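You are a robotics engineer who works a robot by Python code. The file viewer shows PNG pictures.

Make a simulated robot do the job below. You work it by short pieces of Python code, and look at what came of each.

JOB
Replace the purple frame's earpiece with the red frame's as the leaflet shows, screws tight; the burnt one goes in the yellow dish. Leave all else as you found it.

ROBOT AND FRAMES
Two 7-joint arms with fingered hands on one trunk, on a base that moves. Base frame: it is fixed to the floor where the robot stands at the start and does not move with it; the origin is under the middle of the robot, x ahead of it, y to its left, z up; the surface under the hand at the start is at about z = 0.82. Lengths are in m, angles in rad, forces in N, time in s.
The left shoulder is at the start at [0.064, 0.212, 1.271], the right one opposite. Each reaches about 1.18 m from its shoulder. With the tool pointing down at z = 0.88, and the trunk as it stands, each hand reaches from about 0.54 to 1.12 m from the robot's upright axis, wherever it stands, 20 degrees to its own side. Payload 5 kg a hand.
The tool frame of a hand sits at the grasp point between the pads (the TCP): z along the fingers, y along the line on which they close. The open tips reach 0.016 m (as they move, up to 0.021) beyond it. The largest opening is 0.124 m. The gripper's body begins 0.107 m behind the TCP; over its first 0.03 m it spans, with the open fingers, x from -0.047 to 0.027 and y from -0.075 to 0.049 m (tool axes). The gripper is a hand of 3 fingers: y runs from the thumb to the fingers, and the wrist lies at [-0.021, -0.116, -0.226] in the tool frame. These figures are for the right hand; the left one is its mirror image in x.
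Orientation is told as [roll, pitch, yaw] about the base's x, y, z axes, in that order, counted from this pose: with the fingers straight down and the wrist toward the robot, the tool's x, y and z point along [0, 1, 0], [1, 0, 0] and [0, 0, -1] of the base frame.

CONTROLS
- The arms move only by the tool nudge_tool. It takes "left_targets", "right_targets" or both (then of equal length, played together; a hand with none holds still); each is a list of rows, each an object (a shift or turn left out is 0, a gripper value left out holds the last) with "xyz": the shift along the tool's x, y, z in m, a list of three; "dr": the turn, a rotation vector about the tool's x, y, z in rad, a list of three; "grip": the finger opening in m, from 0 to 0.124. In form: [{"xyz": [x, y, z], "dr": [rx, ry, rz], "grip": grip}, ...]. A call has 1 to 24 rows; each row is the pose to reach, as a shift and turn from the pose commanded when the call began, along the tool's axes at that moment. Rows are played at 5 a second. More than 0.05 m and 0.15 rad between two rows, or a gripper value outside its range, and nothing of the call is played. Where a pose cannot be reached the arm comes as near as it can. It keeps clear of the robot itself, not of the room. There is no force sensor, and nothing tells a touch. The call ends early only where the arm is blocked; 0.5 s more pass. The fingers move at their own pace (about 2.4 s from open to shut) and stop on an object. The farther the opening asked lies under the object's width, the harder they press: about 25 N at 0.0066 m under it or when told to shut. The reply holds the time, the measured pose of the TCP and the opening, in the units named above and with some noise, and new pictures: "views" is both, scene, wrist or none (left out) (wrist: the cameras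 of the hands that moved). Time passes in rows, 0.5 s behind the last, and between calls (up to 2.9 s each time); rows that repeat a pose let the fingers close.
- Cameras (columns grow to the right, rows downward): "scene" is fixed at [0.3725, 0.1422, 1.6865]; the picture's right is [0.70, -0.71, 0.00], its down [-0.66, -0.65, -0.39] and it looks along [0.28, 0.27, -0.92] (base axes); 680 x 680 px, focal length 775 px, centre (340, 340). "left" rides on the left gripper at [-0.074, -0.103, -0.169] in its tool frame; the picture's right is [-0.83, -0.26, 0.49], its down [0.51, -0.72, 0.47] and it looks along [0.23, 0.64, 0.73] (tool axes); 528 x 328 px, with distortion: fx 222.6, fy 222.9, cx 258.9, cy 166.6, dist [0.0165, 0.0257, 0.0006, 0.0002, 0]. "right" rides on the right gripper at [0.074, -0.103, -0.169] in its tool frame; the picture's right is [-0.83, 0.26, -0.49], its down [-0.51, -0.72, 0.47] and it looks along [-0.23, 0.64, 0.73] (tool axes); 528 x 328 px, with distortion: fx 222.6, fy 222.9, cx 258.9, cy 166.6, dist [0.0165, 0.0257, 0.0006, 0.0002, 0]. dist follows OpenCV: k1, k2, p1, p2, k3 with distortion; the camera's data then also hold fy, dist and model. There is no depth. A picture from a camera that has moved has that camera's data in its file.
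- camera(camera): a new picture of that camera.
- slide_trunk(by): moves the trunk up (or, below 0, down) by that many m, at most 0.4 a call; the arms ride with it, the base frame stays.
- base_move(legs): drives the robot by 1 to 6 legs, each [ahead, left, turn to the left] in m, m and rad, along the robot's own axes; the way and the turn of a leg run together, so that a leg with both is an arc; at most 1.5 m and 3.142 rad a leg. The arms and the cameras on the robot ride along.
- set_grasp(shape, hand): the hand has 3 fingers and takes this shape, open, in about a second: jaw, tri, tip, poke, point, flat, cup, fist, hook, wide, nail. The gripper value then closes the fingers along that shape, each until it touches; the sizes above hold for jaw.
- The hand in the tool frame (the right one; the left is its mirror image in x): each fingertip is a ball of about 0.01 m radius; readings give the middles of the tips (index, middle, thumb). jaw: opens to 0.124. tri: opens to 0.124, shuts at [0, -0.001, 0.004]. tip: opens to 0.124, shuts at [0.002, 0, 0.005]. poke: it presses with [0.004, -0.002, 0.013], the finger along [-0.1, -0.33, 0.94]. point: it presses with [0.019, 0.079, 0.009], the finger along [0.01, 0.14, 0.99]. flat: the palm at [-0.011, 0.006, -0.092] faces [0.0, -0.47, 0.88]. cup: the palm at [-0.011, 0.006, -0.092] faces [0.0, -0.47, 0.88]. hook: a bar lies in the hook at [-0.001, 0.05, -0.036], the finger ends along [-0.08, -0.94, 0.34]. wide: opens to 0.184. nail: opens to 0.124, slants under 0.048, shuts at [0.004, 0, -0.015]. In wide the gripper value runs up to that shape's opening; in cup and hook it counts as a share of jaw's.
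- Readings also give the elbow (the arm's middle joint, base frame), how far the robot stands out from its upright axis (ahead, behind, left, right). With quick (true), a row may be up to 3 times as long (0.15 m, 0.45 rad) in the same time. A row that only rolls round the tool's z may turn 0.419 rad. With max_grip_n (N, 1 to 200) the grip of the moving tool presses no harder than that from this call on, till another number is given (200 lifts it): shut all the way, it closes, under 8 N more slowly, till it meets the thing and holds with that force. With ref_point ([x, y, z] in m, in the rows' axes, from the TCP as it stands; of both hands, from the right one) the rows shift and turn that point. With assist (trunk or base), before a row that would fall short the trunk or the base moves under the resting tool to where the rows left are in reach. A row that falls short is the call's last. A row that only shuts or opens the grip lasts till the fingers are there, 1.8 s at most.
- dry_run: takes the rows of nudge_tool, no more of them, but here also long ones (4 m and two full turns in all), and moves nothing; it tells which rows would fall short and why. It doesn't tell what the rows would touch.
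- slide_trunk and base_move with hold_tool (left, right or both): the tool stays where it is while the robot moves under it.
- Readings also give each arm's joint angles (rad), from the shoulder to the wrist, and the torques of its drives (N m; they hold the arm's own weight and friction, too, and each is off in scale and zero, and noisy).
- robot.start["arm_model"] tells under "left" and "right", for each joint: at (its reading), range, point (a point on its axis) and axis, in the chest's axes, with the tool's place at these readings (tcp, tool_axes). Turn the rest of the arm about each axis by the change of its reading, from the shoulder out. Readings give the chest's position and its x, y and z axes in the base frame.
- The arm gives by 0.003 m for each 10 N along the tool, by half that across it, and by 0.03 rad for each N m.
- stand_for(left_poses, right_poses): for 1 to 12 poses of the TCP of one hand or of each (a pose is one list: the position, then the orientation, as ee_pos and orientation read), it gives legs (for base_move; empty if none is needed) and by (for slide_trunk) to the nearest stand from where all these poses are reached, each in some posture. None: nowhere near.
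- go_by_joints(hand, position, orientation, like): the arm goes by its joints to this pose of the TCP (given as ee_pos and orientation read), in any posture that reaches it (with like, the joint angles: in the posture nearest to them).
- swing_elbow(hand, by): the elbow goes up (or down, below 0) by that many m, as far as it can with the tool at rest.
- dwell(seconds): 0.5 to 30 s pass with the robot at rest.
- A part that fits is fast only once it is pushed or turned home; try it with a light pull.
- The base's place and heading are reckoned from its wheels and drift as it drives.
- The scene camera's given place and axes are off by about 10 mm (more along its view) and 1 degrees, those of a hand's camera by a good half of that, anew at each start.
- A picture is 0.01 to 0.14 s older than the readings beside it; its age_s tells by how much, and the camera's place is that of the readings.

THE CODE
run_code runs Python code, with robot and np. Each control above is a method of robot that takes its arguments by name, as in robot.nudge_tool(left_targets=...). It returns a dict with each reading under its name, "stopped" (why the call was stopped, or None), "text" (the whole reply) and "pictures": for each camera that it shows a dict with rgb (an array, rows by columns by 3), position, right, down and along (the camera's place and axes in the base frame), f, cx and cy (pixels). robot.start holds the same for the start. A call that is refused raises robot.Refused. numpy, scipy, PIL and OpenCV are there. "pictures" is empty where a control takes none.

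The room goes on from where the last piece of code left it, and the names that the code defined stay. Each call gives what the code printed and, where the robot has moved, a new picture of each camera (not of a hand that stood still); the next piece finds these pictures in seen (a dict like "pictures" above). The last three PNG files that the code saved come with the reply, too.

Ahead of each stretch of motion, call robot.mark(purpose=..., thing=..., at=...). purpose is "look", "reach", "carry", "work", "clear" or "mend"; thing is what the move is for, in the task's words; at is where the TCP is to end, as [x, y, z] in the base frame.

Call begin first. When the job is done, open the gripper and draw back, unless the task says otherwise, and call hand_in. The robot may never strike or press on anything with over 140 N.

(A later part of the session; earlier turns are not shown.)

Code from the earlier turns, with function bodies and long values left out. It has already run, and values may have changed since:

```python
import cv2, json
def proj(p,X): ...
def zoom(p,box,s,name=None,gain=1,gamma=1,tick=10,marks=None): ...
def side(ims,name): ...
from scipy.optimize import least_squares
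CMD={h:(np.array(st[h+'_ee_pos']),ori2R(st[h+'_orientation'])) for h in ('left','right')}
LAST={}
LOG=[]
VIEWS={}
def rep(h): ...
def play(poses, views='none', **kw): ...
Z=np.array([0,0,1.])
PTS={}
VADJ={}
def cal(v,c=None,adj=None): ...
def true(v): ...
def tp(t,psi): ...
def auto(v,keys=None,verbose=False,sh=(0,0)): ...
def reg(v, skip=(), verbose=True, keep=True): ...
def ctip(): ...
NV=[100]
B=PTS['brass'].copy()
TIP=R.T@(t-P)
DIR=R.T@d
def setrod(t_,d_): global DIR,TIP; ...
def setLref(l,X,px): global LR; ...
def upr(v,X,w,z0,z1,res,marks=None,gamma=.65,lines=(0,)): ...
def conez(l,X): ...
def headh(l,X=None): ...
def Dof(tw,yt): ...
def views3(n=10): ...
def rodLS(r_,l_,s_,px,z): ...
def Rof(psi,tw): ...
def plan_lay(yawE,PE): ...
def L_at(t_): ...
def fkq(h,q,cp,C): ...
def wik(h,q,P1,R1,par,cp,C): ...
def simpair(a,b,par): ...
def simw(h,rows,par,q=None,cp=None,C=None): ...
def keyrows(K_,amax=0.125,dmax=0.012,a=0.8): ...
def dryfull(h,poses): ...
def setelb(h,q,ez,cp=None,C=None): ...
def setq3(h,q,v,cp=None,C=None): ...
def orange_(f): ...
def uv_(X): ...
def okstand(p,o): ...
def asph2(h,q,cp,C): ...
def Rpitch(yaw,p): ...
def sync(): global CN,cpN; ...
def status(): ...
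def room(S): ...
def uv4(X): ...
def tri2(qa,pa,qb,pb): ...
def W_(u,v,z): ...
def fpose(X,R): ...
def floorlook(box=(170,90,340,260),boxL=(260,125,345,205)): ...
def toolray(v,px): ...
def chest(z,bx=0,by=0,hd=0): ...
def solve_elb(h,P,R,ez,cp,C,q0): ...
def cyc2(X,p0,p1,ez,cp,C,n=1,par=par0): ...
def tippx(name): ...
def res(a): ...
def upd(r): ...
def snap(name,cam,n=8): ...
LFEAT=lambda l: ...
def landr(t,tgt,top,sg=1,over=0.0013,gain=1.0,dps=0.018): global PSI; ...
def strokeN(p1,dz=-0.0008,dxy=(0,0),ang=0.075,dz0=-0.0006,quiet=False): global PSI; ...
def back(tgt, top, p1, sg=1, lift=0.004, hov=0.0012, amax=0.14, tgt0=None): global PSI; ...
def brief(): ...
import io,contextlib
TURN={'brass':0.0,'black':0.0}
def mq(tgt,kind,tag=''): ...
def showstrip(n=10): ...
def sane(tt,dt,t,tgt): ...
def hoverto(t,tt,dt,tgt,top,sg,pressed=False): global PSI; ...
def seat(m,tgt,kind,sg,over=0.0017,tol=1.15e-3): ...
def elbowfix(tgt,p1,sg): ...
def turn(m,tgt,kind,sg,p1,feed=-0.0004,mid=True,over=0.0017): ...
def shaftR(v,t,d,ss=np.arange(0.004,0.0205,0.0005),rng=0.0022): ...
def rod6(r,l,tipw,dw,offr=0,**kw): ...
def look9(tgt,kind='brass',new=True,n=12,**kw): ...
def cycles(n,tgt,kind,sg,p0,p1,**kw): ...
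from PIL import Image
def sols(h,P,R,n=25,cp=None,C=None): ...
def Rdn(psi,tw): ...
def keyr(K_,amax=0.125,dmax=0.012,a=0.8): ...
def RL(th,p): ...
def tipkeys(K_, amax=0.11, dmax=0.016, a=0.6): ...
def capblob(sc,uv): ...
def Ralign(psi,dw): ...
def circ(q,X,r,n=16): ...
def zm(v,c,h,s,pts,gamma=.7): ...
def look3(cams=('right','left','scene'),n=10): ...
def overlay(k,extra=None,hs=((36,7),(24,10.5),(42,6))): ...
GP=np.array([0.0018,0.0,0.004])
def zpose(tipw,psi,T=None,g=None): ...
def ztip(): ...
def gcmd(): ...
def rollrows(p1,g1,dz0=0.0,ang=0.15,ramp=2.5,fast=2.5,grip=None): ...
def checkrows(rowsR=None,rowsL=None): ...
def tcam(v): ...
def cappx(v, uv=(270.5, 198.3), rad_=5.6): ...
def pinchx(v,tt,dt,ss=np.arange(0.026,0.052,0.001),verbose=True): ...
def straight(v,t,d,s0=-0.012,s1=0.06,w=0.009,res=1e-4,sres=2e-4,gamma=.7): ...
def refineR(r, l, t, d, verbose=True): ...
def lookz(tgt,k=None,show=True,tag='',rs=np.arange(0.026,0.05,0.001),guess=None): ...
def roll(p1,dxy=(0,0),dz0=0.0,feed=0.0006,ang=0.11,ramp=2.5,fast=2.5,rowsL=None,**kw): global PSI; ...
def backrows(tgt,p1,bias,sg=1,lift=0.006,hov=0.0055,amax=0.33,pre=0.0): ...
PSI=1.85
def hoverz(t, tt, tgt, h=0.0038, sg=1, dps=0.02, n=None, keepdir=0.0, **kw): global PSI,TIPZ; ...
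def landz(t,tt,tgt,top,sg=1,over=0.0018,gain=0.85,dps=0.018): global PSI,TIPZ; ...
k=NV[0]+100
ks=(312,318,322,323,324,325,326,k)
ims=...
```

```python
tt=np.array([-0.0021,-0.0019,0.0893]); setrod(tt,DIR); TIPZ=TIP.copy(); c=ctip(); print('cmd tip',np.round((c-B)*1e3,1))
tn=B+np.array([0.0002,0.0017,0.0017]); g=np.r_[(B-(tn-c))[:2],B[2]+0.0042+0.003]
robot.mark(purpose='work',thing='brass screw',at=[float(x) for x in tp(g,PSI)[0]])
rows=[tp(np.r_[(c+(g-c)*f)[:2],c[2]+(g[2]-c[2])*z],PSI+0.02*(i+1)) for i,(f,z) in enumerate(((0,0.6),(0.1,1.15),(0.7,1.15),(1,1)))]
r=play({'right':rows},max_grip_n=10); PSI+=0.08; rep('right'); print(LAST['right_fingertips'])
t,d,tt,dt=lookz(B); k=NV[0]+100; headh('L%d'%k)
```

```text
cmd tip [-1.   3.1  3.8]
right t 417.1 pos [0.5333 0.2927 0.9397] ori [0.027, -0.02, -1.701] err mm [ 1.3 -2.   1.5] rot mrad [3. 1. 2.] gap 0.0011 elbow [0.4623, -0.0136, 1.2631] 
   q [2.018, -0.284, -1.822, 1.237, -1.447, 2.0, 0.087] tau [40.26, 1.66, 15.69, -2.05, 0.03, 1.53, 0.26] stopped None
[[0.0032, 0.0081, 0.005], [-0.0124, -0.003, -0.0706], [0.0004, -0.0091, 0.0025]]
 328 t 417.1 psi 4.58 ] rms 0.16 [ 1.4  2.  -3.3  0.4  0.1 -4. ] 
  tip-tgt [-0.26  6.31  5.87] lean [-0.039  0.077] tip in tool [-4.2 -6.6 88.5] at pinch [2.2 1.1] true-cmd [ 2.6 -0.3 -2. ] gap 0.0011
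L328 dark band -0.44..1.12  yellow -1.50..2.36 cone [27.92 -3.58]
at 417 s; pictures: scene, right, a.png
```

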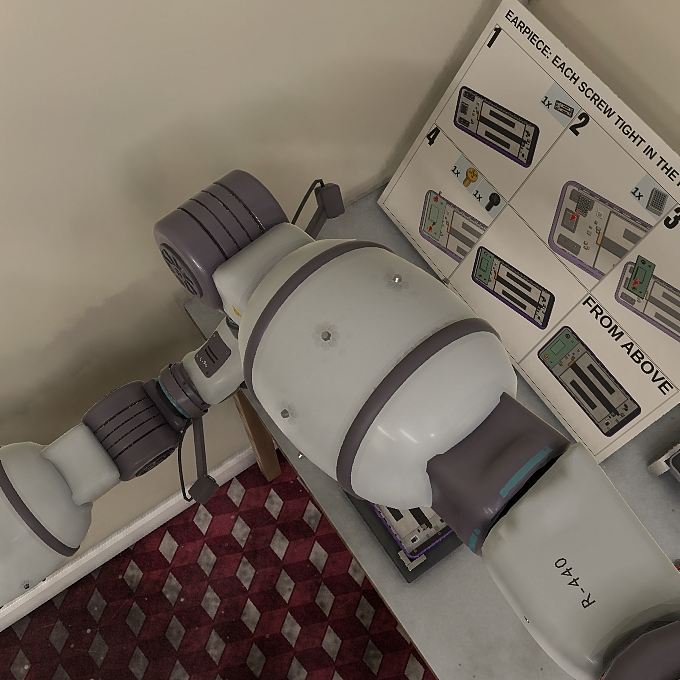

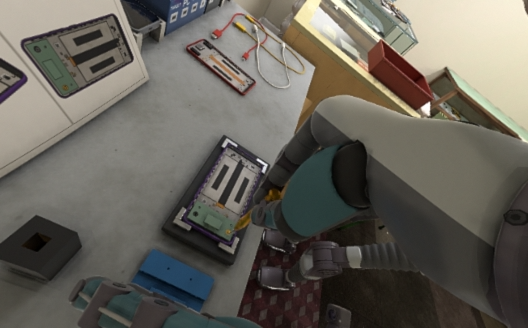

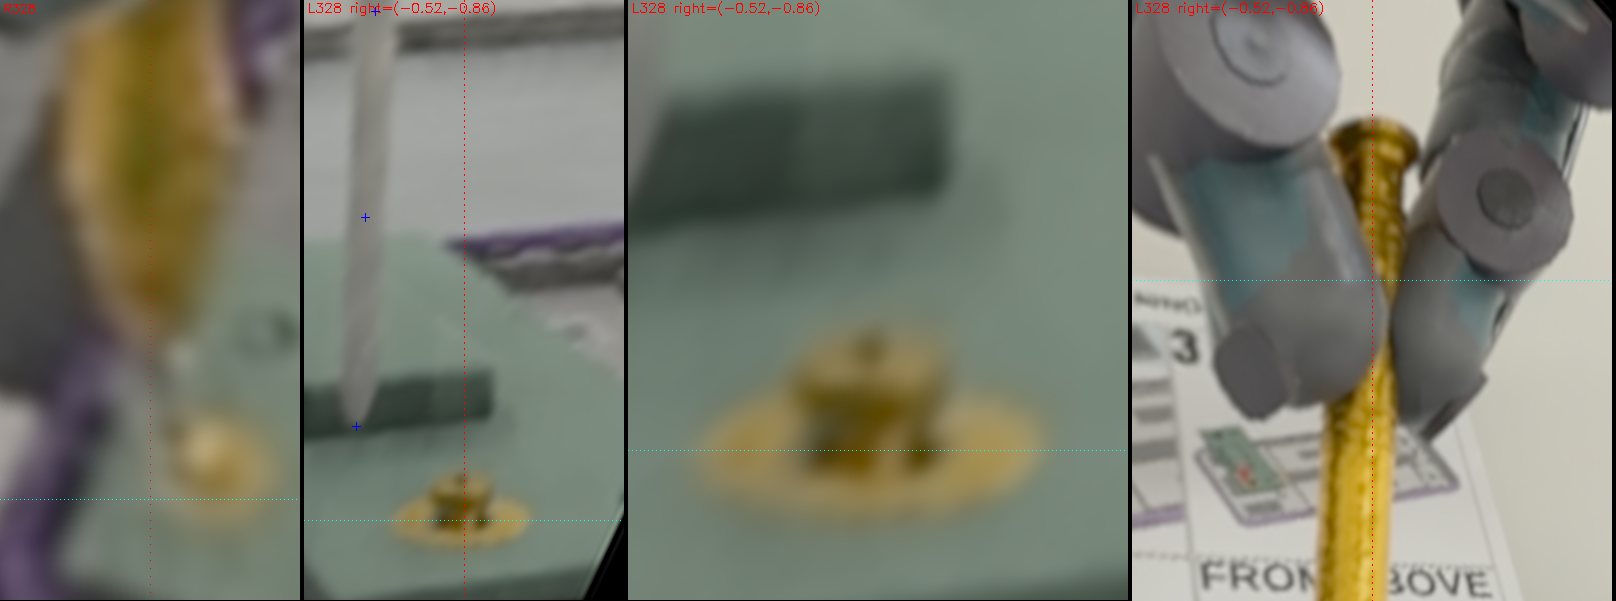

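```python
t=t+np.array([0.0008,-0.0005,0]); tt=tt+np.array([0.0009,0.0004,0])
r=hoverz(t,tt,B,0.0045,max_grip_n=16); rep('right'); print(LAST['right_fingertips'])
t,d,tt,dt=lookz(B); k=NV[0]+100
side([zm('R%d'%kk,(256,208),34,7.5,proj(tcam('R%d'%kk),np.array([[0.002,0,0.004]]))) for kk in (327,328,k)],'b.png')
```

```text
right t 418.1 pos [0.529  0.2929 0.9365] ori [0.054, -0.072, -1.646] err mm [-0.3 -0.6 -0.4] rot mrad [ 1.  6. -1.] gap 0.0007 elbow [0.4567, 0.0026, 1.27] 
   q [2.033, -0.316, -1.868, 1.239, -1.456, 2.011, 0.059] tau [41.47, 2.29, 15.88, -2.58, -0.12, 1.61, 0.29] stopped None
[[0.0033, 0.0072, 0.0046], [-0.0124, -0.003, -0.0706], [0.0007, -0.0082, 0.0033]]
 329 t 418.1 psi 4.64 ] rms 0.02 [ 0.7 -0.3  0.1 -0.1 -0.2 -0.2] 
  tip-tgt [-3.91  2.88  4.91] lean [-0.01   0.029] tip in tool [ -4.3 -10.2  89.3] at pinch [ 1.3 -1.5] true-cmd [-0.3 -1.2 -0.5] gap 0.0007
at 418 s; pictures: scene, right, a.png, b.png
```

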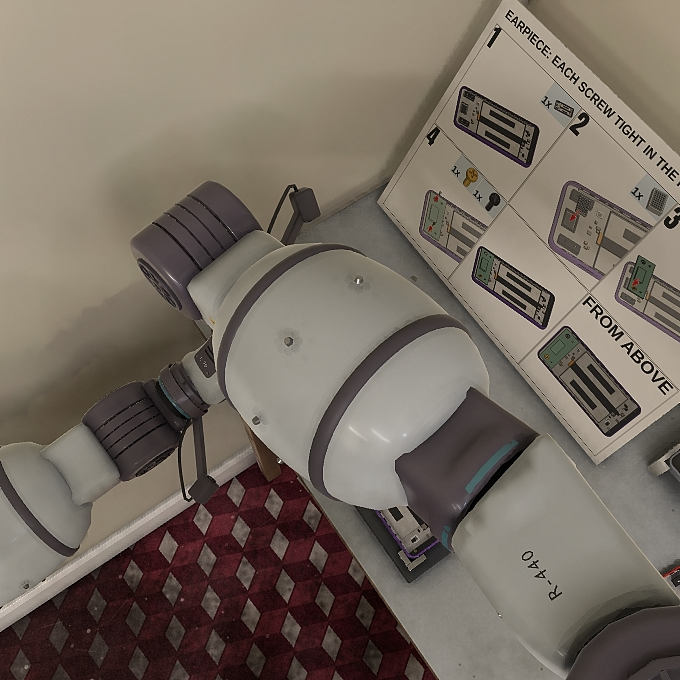

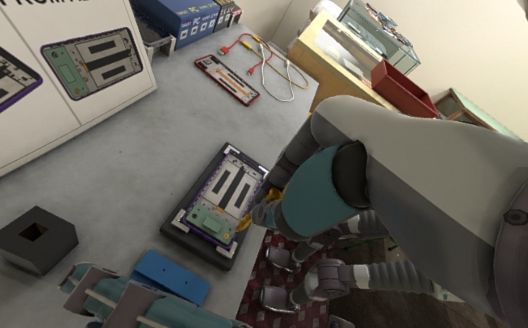

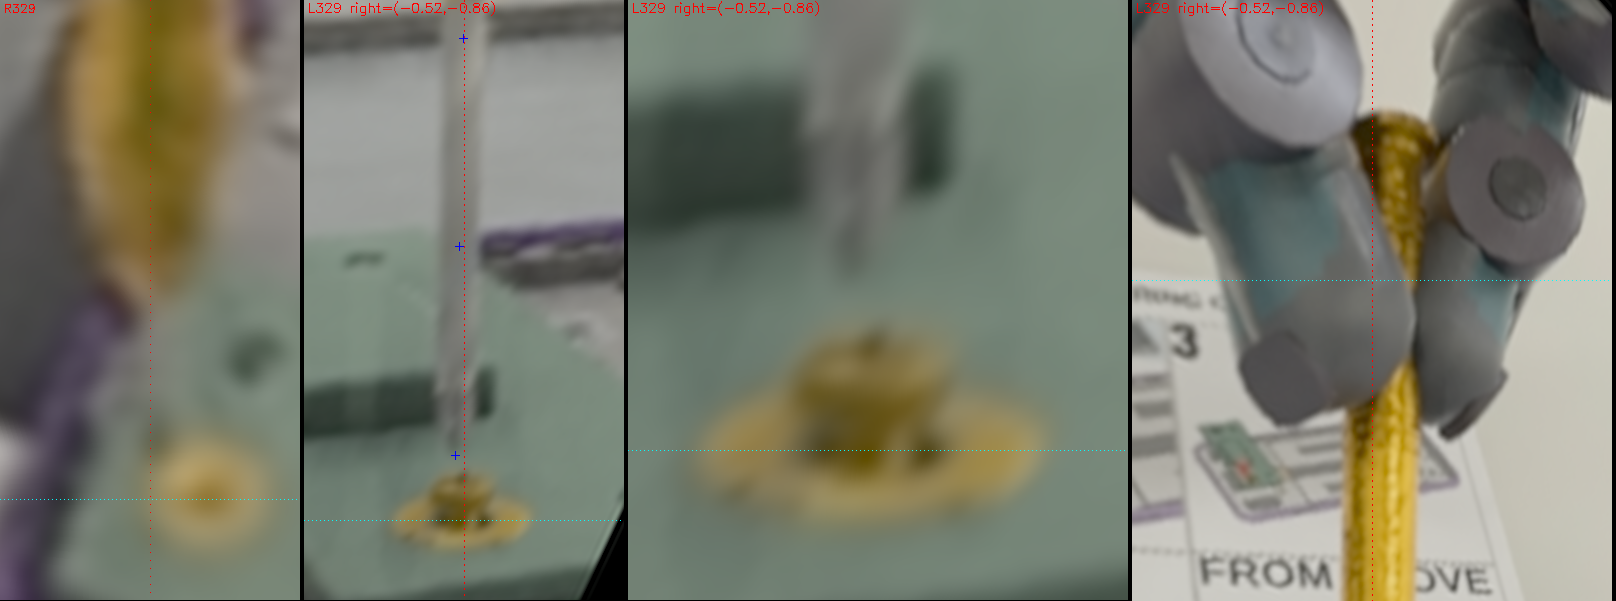

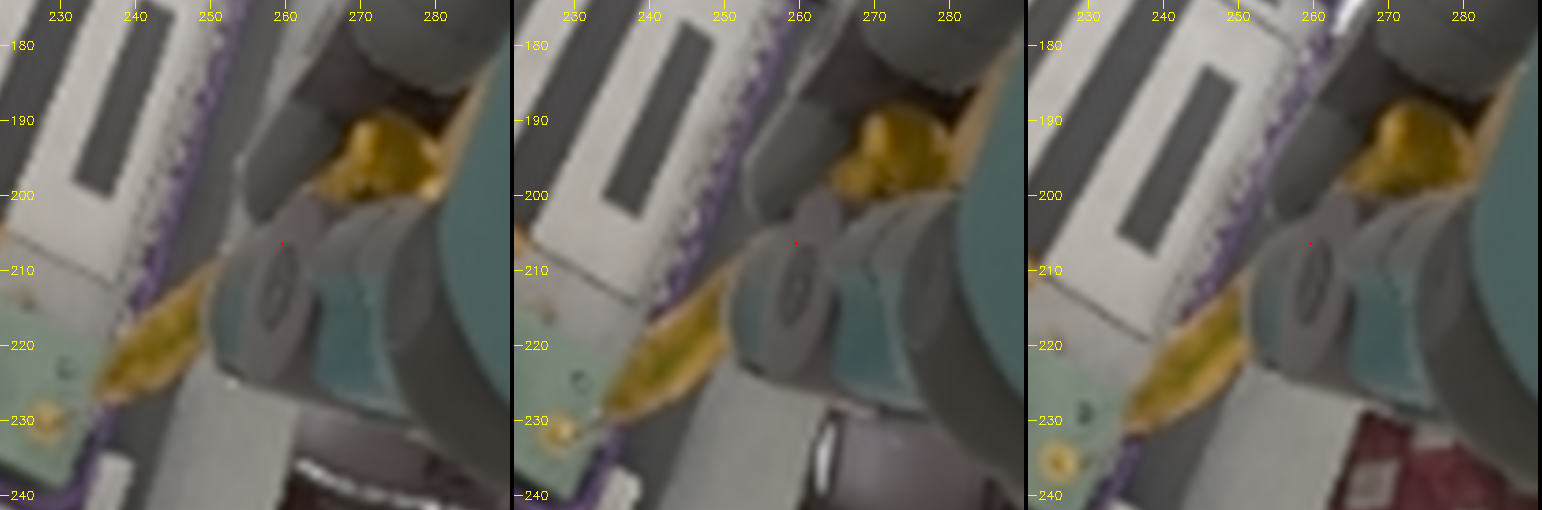

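```python
def reg2(v,keep=True):
    # as reg, but first search a wider shift that brings most known points into place
    best=None
    for sh in [(a,b) for a in(0,-1.5,1.5,-3,3) for b in(0,-1.5,1.5,-3,3)]:
        VADJ[v]=np.zeros(6); o=auto(v,sh=np.array(sh,float))
        if not o: continue
        E=np.array([b-a for a,b in o.values()]); sc=[(np.linalg.norm(E-e,axis=1)<0.9).sum()-0.1*np.linalg.norm(e) for e in E]; i=int(np.argmax(sc))
        if best is None or sc[i]>best[0]+0.3: best=(sc[i],o,E[i])
        if best[0]>5.5: break
    _,o,m=best; p=VIEWS[v]
    for it,tol in enumerate((0.9,0.45)):
        if it: o=auto(v); m=np.zeros(2)
        good=[k for k,(a,b) in o.items() if np.linalg.norm(b-a-m)<tol]; X=np.array([PTS[k] for k in good]); Y=np.array([o[k][1] for k in good]); W=np.array([2.0 if k in('brass','black') else 1 for k in good])[:,None]
        s=least_squares(lambda a:np.r_[(W*(proj(cal(p,None,a),X)-Y)/0.12).ravel(),a/np.array([1e-3]*3+[1e-3]*3)],VADJ[v],x_scale=1e-3,loss='soft_l1'); VADJ[v]=s.x
    print(v,good,'n %d rms %.2f'%(len(good),np.sqrt(((proj(cal(v),X)-Y)**2).mean())),np.round(s.x*1000,1))
reg_old=reg; reg=reg2
t,d,tt,dt=lookz(B,329)
```

```text
329 t 418.1 psi 4.64 9 rms 0.21 [ 3.4  1.  -0.7  1.8  1.1  3.4] 
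  tip-tgt [-3.3   2.52  4.73] lean [-0.028  0.041] tip in tool [-6.1 -8.2 88.8] at pinch [1.  1.1] true-cmd [ 2.3  0.1 -1.2] gap 0.0007
at 418 s; pictures: a.png
```

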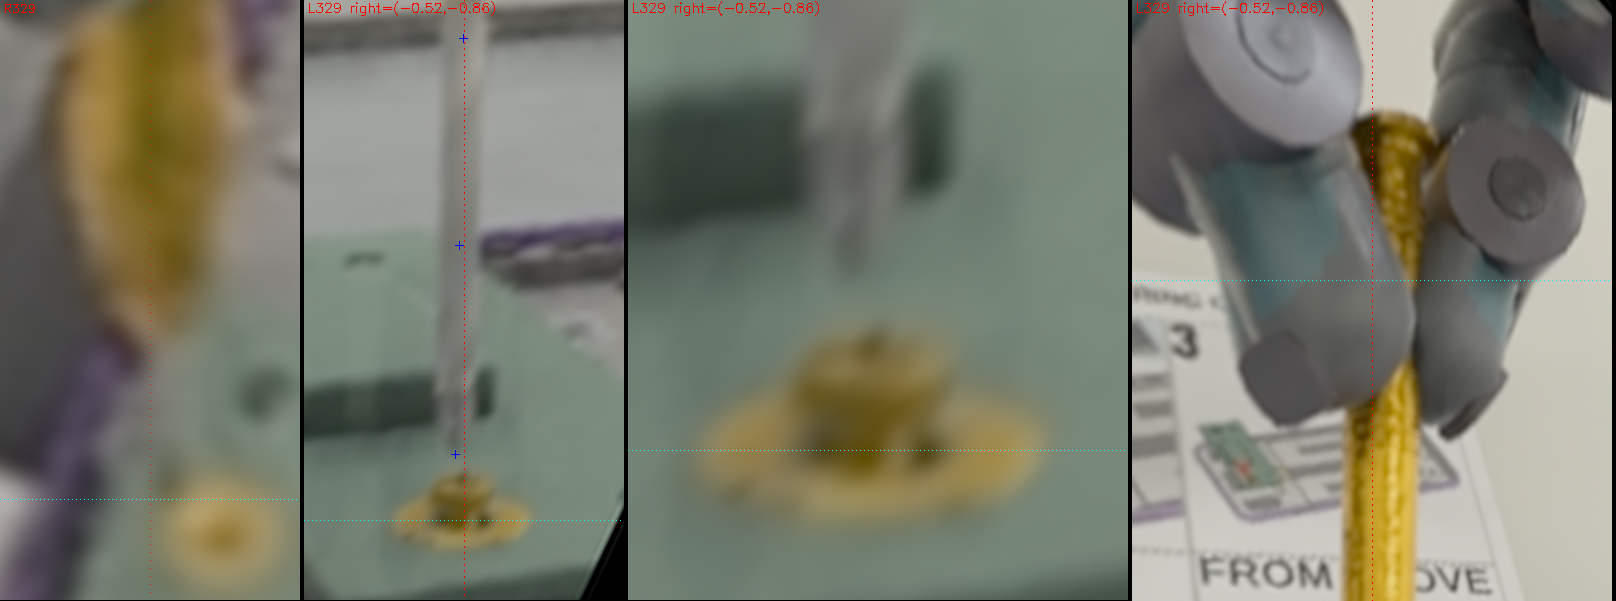

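```python
t=t+np.array([0.0006,-0.00035,-0.0001]); tt=tt+np.array([0.0006,0.0003,0])
r=hoverz(t,tt,B,0.0036); rep('right')
t,d,tt,dt=lookz(B)
```

```text
right t 419.2 pos [0.5293 0.2909 0.9368] ori [0.077, -0.092, -1.585] err mm [-0.6 -2.3  0.9] rot mrad [1. 9. 1.] gap 0.0007 elbow [0.4534, 0.0037, 1.2733] 
   q [2.046, -0.323, -1.888, 1.262, -1.491, 2.007, 0.024] tau [40.01, 3.27, 16.24, -2.86, 0.0, 1.76, 0.31] stopped None
 330 t 419.2 psi 4.70 7 rms 0.14 [ 3.6  2.2 -1.9  1.2  0.7  1.5] 
  tip-tgt [ 1.22 -0.8   2.62] lean [0.004 0.014] tip in tool [-5.1 -7.4 89.7] at pinch [1.1 1.6] true-cmd [ 3.4 -0.1 -1.5] gap 0.0007
at 419 s; pictures: scene, right, a.png
```

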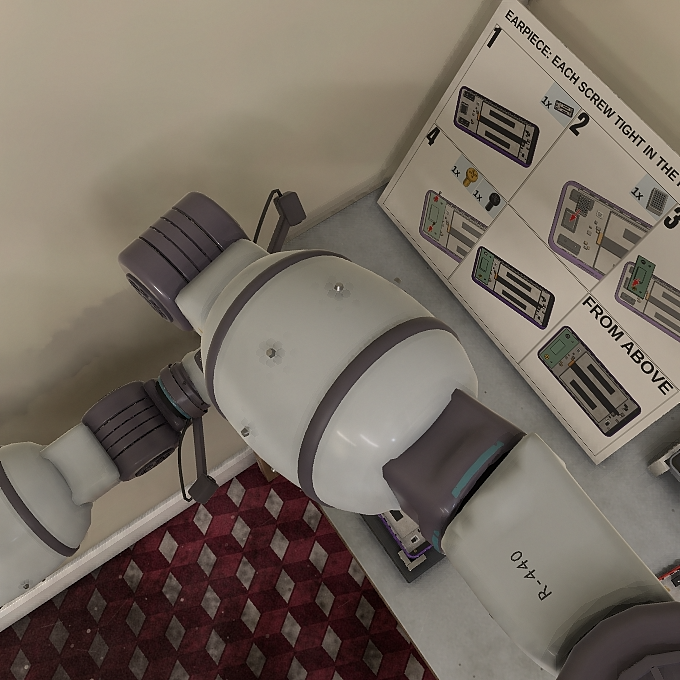

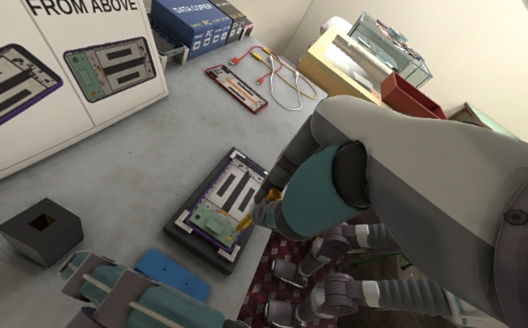

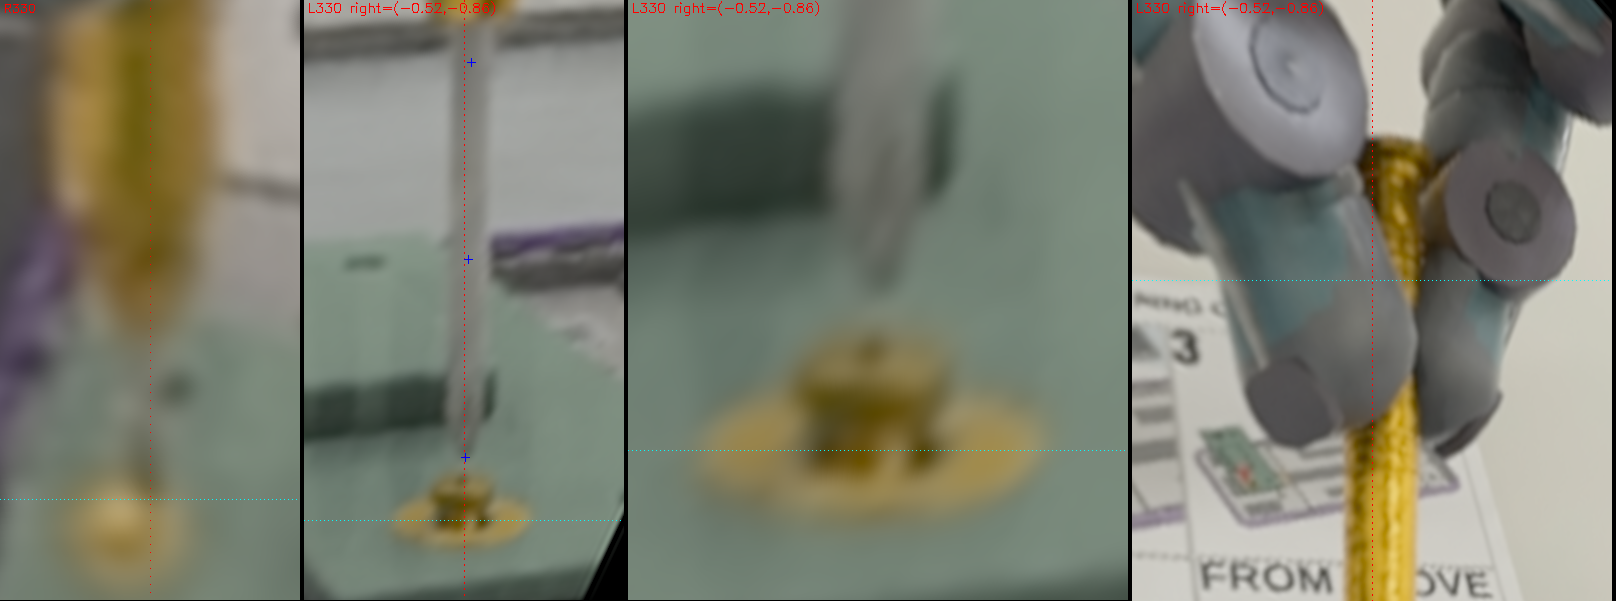

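```python
t=t+np.array([-0.0006,0.00035,0.0002]); tt=tt+np.array([-0.0006,-0.00035,0])
r=landz(t,tt,B,0.0018,over=0.002); rep('right')
t,d,tt,dt=lookz(B,guess=B+[0,0,0.0018]); k=NV[0]+100; headh('L%d'%k)
```

```text
right t 420.2 pos [0.5306 0.291  0.9341] ori [0.078, -0.091, -1.537] err mm [ 1.3 -2.5  1.2] rot mrad [ 1.  8. -5.] gap 0.0008 elbow [0.4581, 0.0013, 1.2697] 
   q [2.049, -0.316, -1.883, 1.29, -1.52, 2.007, -0.003] tau [37.87, 2.39, 14.45, -2.33, 0.06, 0.91, 0.05] stopped None
 331 t 420.2 psi 4.75 6 rms 0.11 [ 2.1  1.2 -1.   0.7  0.5  5.3] 
  tip-tgt [ 0.28 -0.71  1.78] lean [-0.001  0.024] tip in tool [-5.2 -8.7 88.7] at pinch [1.3 1.1] true-cmd [ 3.1 -1.7 -0.2] gap 0.0008
L331 dark band -0.44..1.00  yellow -1.52..2.32 cone [24.34  1.13]
at 420 s; pictures: scene, a.png
```

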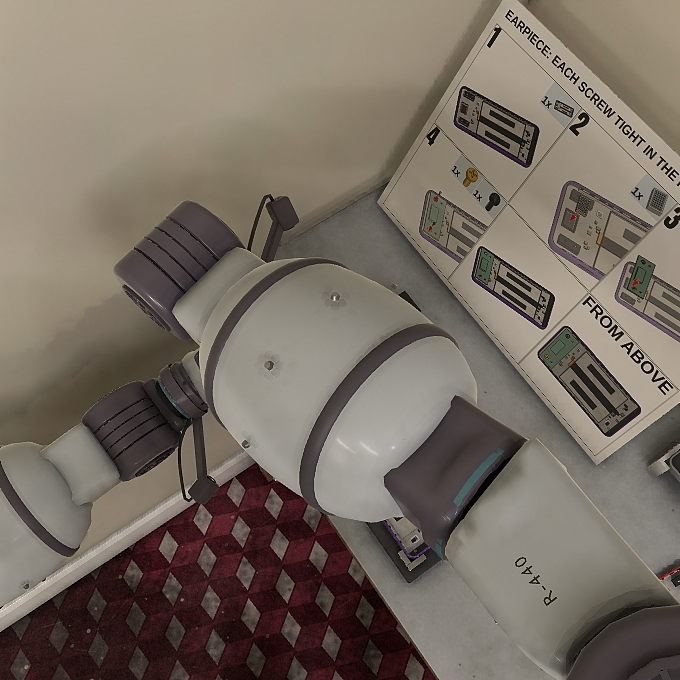

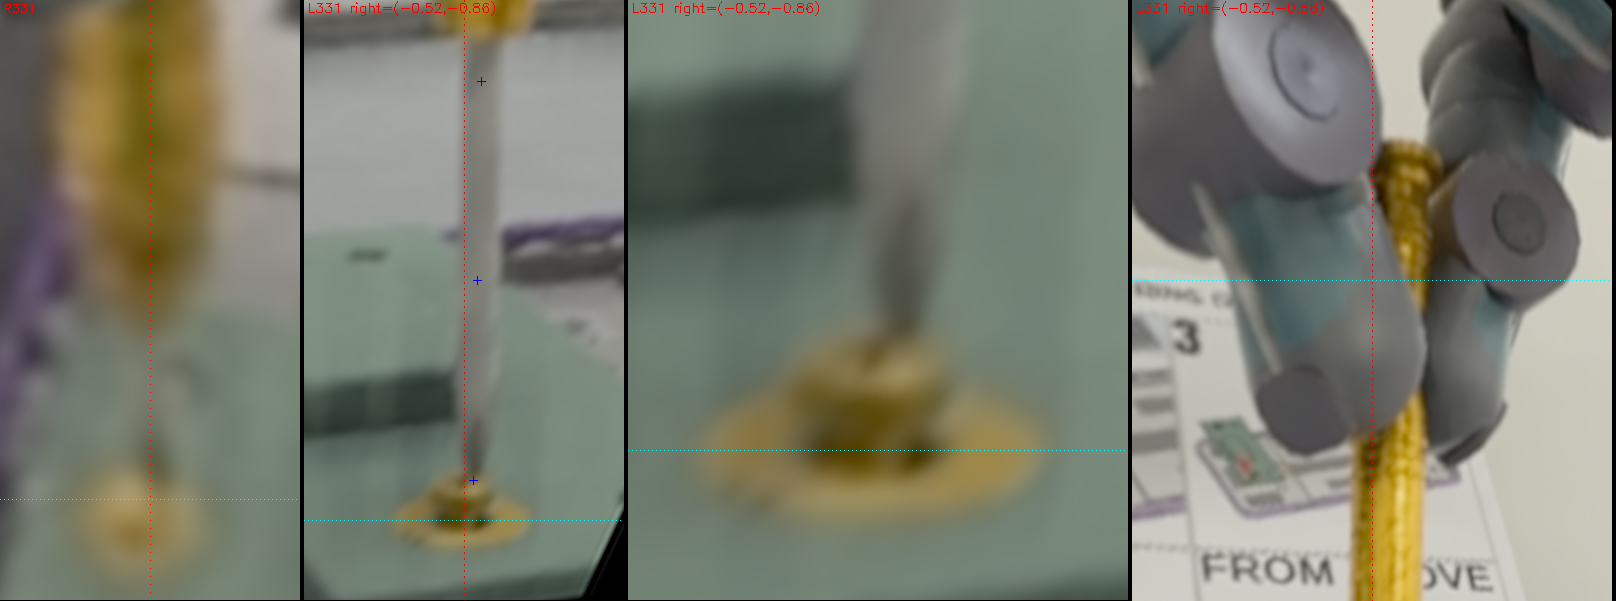

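```python
r=roll(7.2,dxy=(0.0,0.001),dz0=-0.0013,feed=0.0003,ang=0.115); rep('right'); print(LAST['right_fingertips'])
t,d,tt,dt=lookz(B,guess=B+[0,0,0.0018]); k=NV[0]+100; headh('L%d'%k)
side([zm('R%d'%kk,(256,208),34,7.5,proj(tcam('R%d'%kk),np.array([[0.002,0,0.004]]))) for kk in (329,331,k)],'b.png')
```

```text
right t 425.2 pos [0.532  0.2899 0.9338] ori [0.088, -0.095, 0.912] err mm [-0.5 -2.4  3.6] rot mrad [ 3.  0. -1.] gap 0.0008 elbow [0.4876, -0.2629, 1.2789] 
   q [2.073, 0.246, -1.897, 1.911, -2.272, 0.738, -1.983] tau [36.74, 1.66, 13.76, -1.61, -0.03, 0.11, 0.18] stopped None
[[0.004, 0.0082, 0.0052], [-0.0124, -0.003, -0.0706], [0.0012, -0.0091, 0.0031]]
 332 t 425.2 psi 7.20 9 rms 0.13 [-0.6  1.9 -2.4  2.  -0.3  3.2] 
  tip-tgt [0.56 0.78 1.52] lean [0.038 0.001] tip in tool [-8.5 -5.4 88.3] at pinch [1.5 0.7] true-cmd [-0.7 -0.5  1.8] gap 0.0008
L332 dark band -0.38..0.92  yellow -1.50..2.46 cone [23.8  -0.21]
at 425 s; pictures: scene, right, a.png, b.png
```

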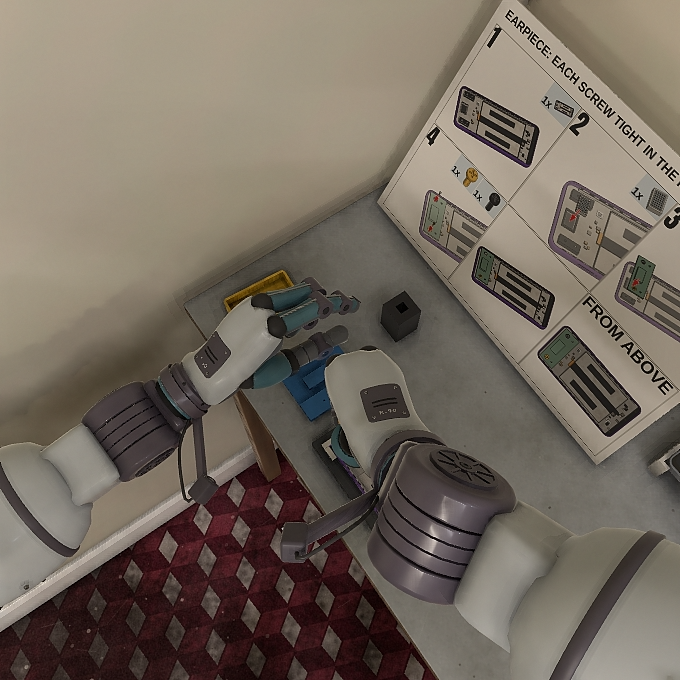

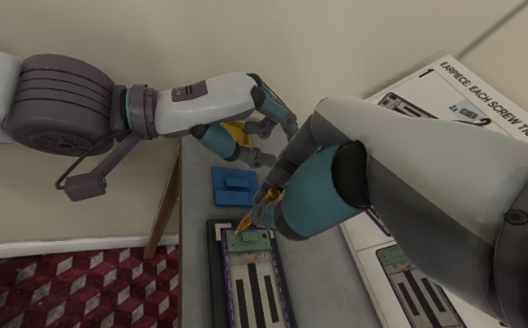

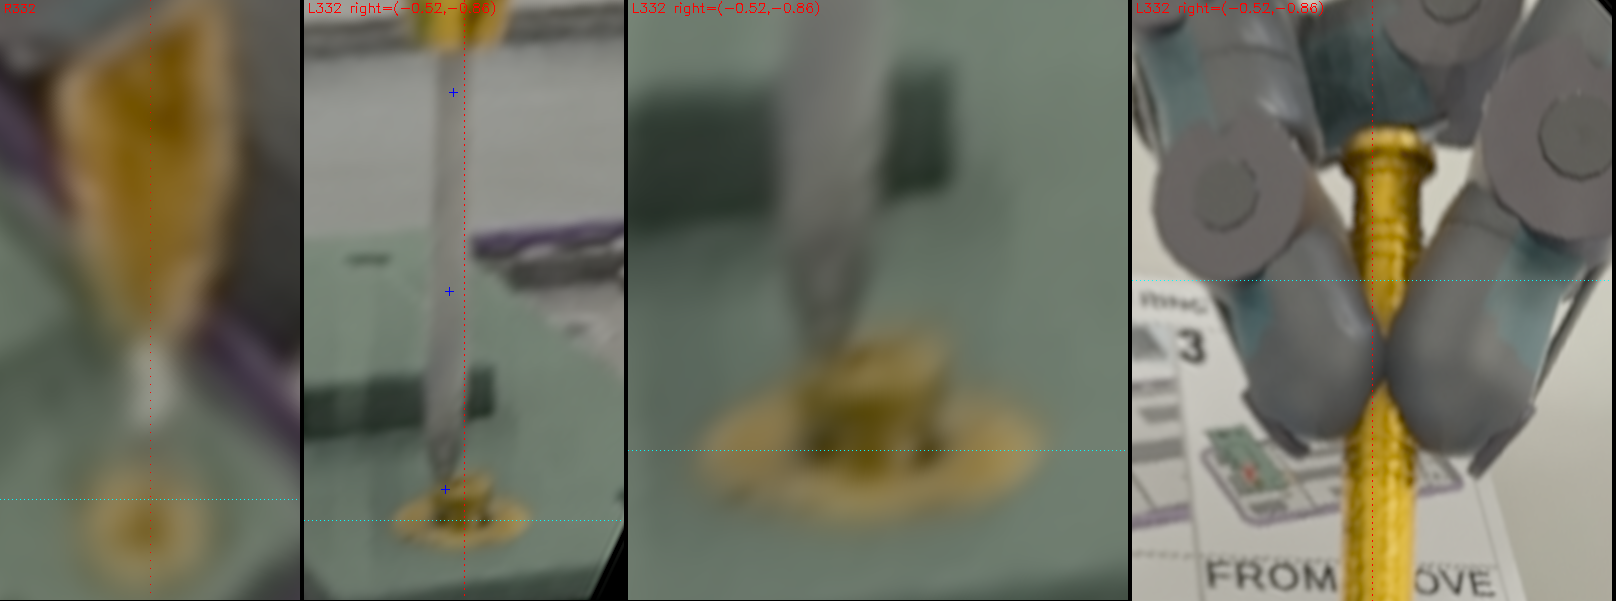

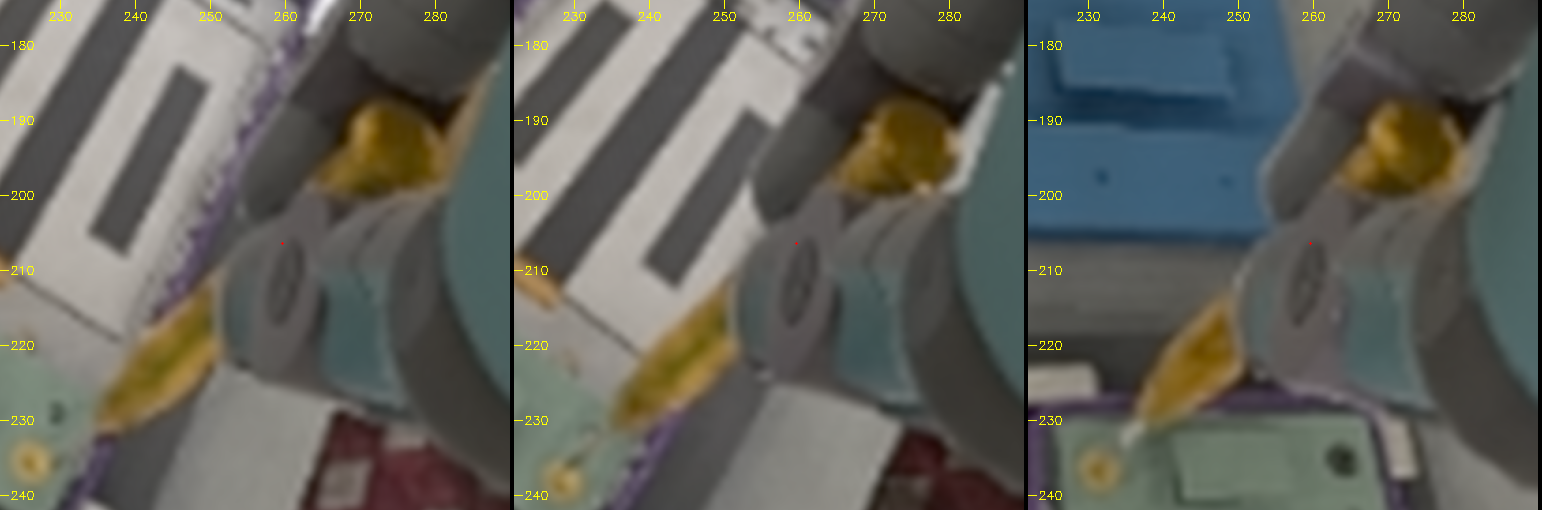

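```python
TURN['brass']+=2.45
c=ctip()
robot.mark(purpose='work',thing='brass screw',at=[float(x) for x in tp(c+[0,0,0.007],PSI)[0]])
r=play({'right':[tp(c+[0,0,z],PSI) for z in (0.003,0.0055,0.007)]}); rep('right')
t,d,tt,dt=lookz(B); k=NV[0]+100; headh('L%d'%k)
```

```text
right t 426.2 pos [0.5333 0.2909 0.9379] ori [0.088, -0.09, 0.91] err mm [ 0.8 -1.4  0.7] rot mrad [-1.  4. -3.] gap 0.0 elbow [0.4886, -0.2646, 1.2859] 
   q [2.08, 0.246, -1.895, 1.913, -2.258, 0.74, -1.988] tau [39.91, 1.83, 19.66, -1.17, -0.49, -0.7, 0.09] stopped None
 333 t 426.2 psi 7.20 9 rms 0.13 [-0.5  1.9 -2.7  0.3 -0.6  0.2] 
  tip-tgt [-2.83  2.62  4.74] lean [-0.003  0.02 ] tip in tool [-4.6 -6.2 88.8] at pinch [1.6 0.4] true-cmd [-0.4 -0.1 -1.7] gap 0.0
L333 dark band -0.40..0.44  yellow -1.56..2.54 cone [26.57 -0.29]
at 426 s; pictures: scene, right, a.png
```

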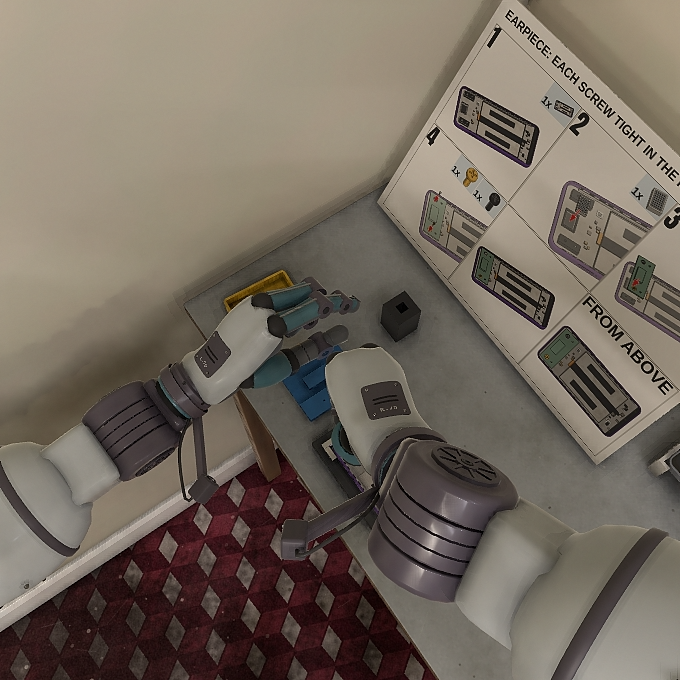

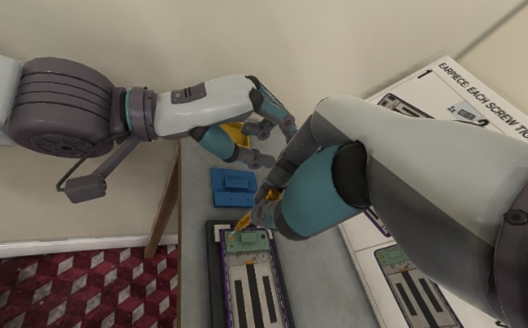

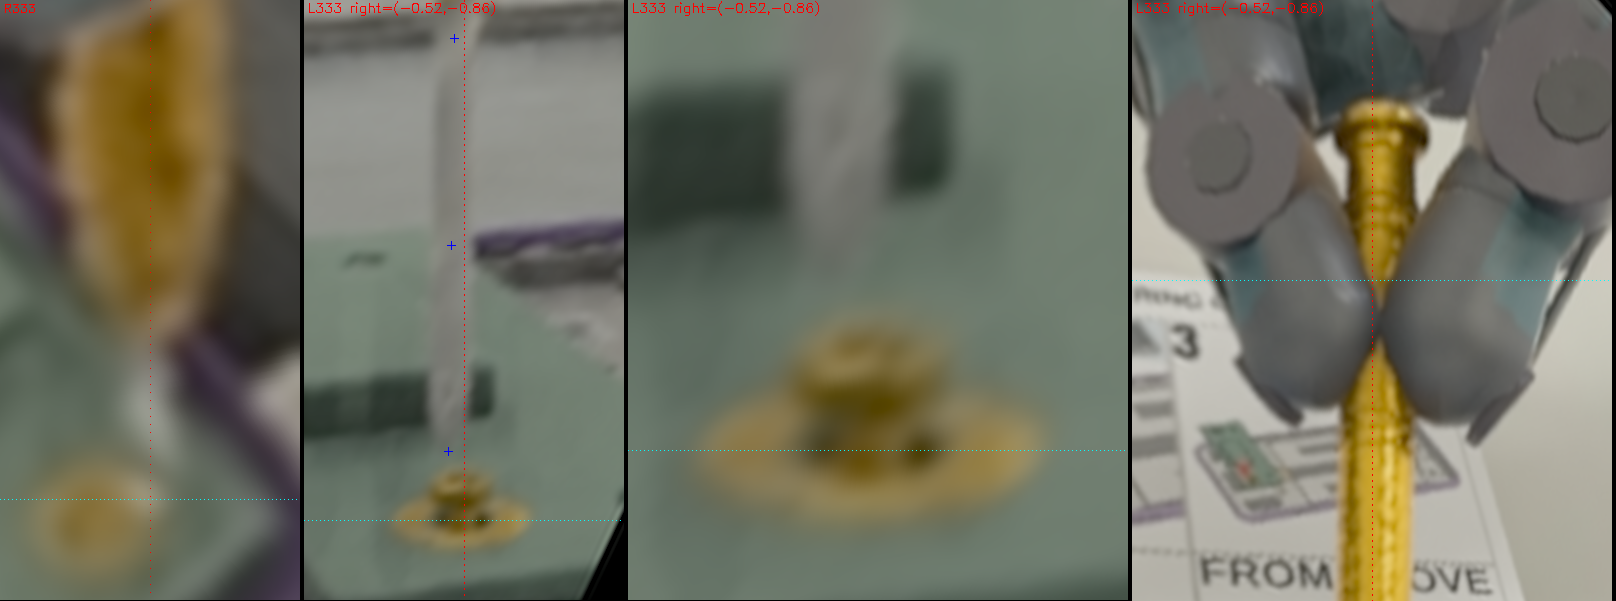

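```python
PICS=[]
def lk(tgt,tag,guess=None):
    with contextlib.redirect_stdout(io.StringIO()): t,d,tt,dt=lookz(tgt,show=False,guess=guess)
    k=NV[0]+100; P,R=true('R%d'%k); g=tt+dt*(GP[2]-tt[2])/dt[2]
    print('%-6s %d t%.0f psi %.2f tip'%(tag,k,LAST['t'],PSI),np.round((t-tgt)*1e3,1),'tool',np.round(tt*1e3,1),'pinch',np.round(g[:2]*1e3,1),'bias',np.round((t-CMD['right'][0]-CMD['right'][1]@tt)*1e3,1),'lean',np.round(d[:2],3),'el %.2f q6 %.2f'%(LAST['right_elbow'][2],LAST['right_joint angles'][5]))
    a=upr('L%d'%k,tgt,0.005,-0.002,0.007,5e-5,[t],lines=()); b=straight('R%d'%k,t,d,s0=-0.012,s1=0.036,w=0.008,res=8e-5,sres=2.4e-4); c=zoom(VIEWS['R%d'%k],(245,180,285,220),5,gamma=.7,tick=0)
    im=np.vstack([a[:,:200],b[:,:200],c[:,:200]]); im[:14]=0; cv2.putText(im,'%d %s'%(k,tag),(2,11),0,.45,(255,255,0),1); PICS.append(im); return t,d,tt,dt
def showp():
    if PICS: side(PICS[-8:],'a.png')
    PICS.clear()
def okgrip(m,tgt):
    t,d,tt,dt=m; g=tt+dt*(GP[2]-tt[2])/dt[2]
    return 0.06<tt[2]<0.104 and np.hypot(*tt[:2])<0.02 and abs(g[0]-0.0012)<0.003 and np.linalg.norm((t-tgt)[:2])<0.014 and not LAST['stopped']
def seatz(m,tgt,top,sg,over=0.002):
    for it in range(5):
        t,d,tt,dt=m
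        if not okgrip(m,tgt): print('GRIP?'); return None
        lat=np.linalg.norm((t-tgt)[:2]); h=t[2]-tgt[2]-top
        if lat>0.0016 or h>0.0032 or h<0.0003: hoverz(t,tt,tgt,top+0.002,sg); m=lk(tgt,'hover')
        else:
            landz(t,tt,tgt,top,sg,over); m=lk(tgt,'land',tgt+[0,0,top]); t=m[0]
            if np.linalg.norm((t-tgt)[:2])<0.00115 and abs(t[2]-tgt[2]-top)<0.0006: return m
            print('POOR SEAT'); return None
    print('NO SEAT'); return None
def onhead(m,tgt,top):
    t=m[0]; n=np.cross(Z,tgt-cal(LR)['position']); n/=np.linalg.norm(n); k=NV[0]+100
    return abs((t-tgt)@n)<0.0015 and conez('L%d'%k,tgt)[0]*1e-3-0.0223>top-0.0008
setrod(tt,DIR); TIPZ=TIP.copy()
rows=backrows(B,1.85,np.array([0.0003,-0.0015,-0.0013]),hov=0.006)
robot.mark(purpose='work',thing='brass screw',at=[float(x) for x in rows[-1][0]])
r=play({'right':rows},quick=True); PSI=1.85; m=lk(B,'back'); headh('L%d'%(NV[0]+100))
m=seatz(m,B,0.00195,1)
if m is not None:
    e=(B-m[0])[:2]*0.7; r=roll(4.5,dxy=e+[-0.001,-0.0005],dz0=-0.0013,feed=0.0001,ang=0.115); m=lk(B,'turn',B+[0,0,0.002]); headh('L%d'%(NV[0]+100)); print(onhead(m,B,0.002))
showp()
```

```text
back   334 t432 psi 1.85 tip [-0.4  1.   4.9] tool [-4.5 -5.5 89.8] pinch [1.3 0.9] bias [ 0.3 -1.1 -1.5] lean [-0.024  0.015] el 1.23 q6 0.82
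L334 dark band -0.42..0.28  yellow -1.54..2.52 cone [27.29 -0.59]
land   335 t432 psi 1.90 tip [-0.6  0.5  2. ] tool [-4.5 -5.8 89.2] pinch [1.3 1. ] bias [-0.4 -0.5 -0.1] lean [-0.02   0.012] el 1.22 q6 0.87
Traceback (most recent call last):
  File "code323", line 35, in <module>
    e=(B-m[0])[:2]*0.7; r=roll(4.5,dxy=e+[-0.001,-0.0005],dz0=-0.0013,feed=0.0001,ang=0.115); m=lk(B,'turn',B+[0,0,0.002]); headh('L%d'%(NV[0]+100)); print(onhead(m,B,0.002))
                          ~~~~^^^^^^^^^^^^^^^^^^^^^^^^^^^^^^^^^^^^^^^^^^^^^^^^^^^^^^^^^^^^^^
  File "code307", line 5, in roll
    p0=PSI; c0=ctip(); N=int(np.ceil(abs(p1-p0)/ang+ramp-1)); i=np.arange(1,N+1); w=np.minimum(1,np.minimum(i/ramp,(N+1-i)/ramp)); f=np.cumsum(w)/w.sum(); assert N<=24,N
                                                                                                                                                                  ^^^^^
AssertionError: 25
at 432 s; pictures: scene, right
```

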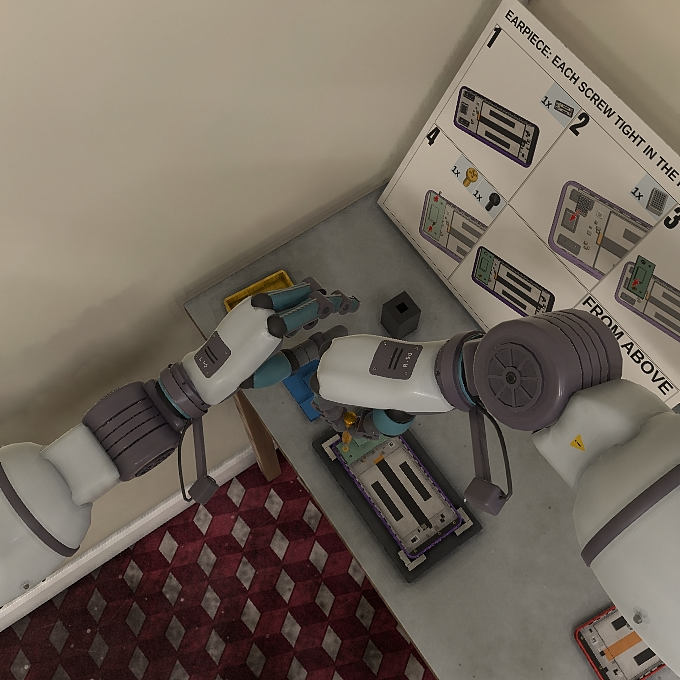

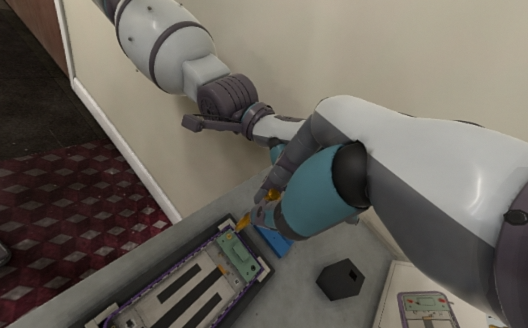

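```python
e=(B-m[0])[:2]*0.7; r=roll(4.55,dxy=e+[-0.001,-0.0005],dz0=-0.0013,feed=0.0001,ang=0.12); m=lk(B,'turn',B+[0,0,0.002]); headh('L%d'%(NV[0]+100)); print(onhead(m,B,0.002))
showp()
```

```text
turn   336 t438 psi 4.55 tip [ 0.4 -0.4  1.7] tool [-4.9 -6.  88.6] pinch [1.4 0.9] bias [ 1.8 -1.4  1. ] lean [ 0.003 -0.015] el 1.27 q6 2.01
L336 dark band -0.42..0.34  yellow -1.48..2.46 cone [24.08 -0.18]
True
at 438 s; pictures: scene, right, a.png
```

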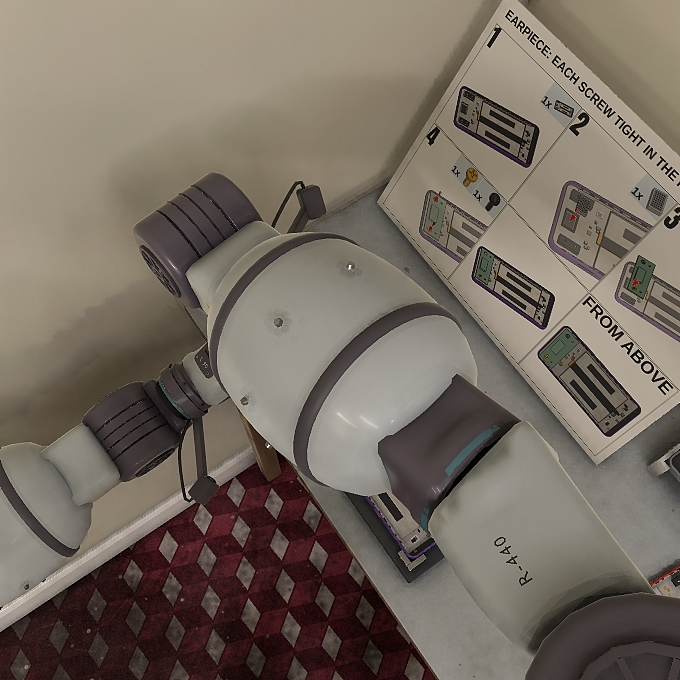

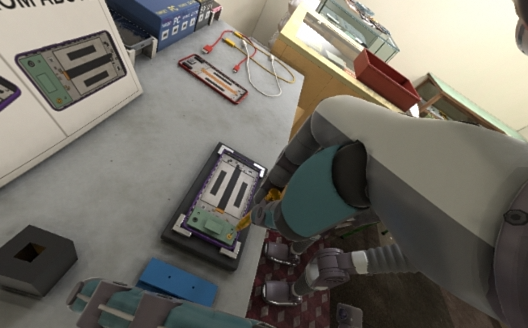

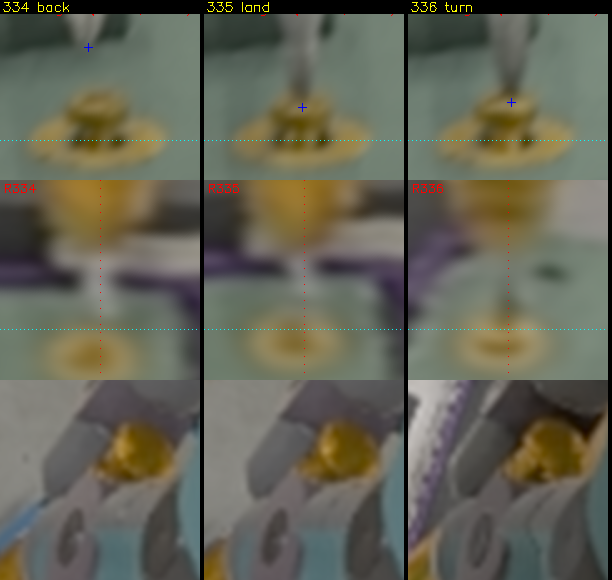

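```python
r=roll(7.2,dxy=(0.0012,0.0),dz0=0.0,feed=0.0001,ang=0.12); m=lk(B,'turn',B+[0,0,0.002]); headh('L%d'%(NV[0]+100)); print(onhead(m,B,0.002))
TURN['brass']+=5.3
c=ctip(); r=play({'right':[tp(c+[0,0,z],PSI) for z in (0.003,0.005,0.0062)]}); m=lk(B,'lift'); k=NV[0]+100; headh('L%d'%k)
showp()
ims=[upr('L%d'%kk,B,0.0035,-0.0015,0.0065,2e-5,None,lines=()) for kk in (333,334,k-1,k)]
for im in ims: im[int((0.0065-0.0025)/2e-5),::4]=(255,0,0)
side(ims,'b.png')
```

```text
turn   337 t443 psi 7.20 tip [0.3 0.4 2. ] tool [-3.5 -5.4 88.2] pinch [0.5 0.8] bias [ 0.7 -0.5  1.2] lean [-0.017  0.04 ] el 1.28 q6 0.75
L337 dark band -0.44..0.32  yellow -1.56..2.70 cone [24.5   0.35]
True
lift   338 t444 psi 7.20 tip [ 0.8 -1.1  3.6] tool [-5.6 -6.6 88.5] pinch [1.7 0.2] bias [ 0.3  0.1 -2.8] lean [0.006 0.01 ] el 1.28 q6 0.75
L338 dark band -0.46..0.36  yellow -1.56..2.86 cone [26.17  0.94]
at 444 s; pictures: scene, right, a.png, b.png
```

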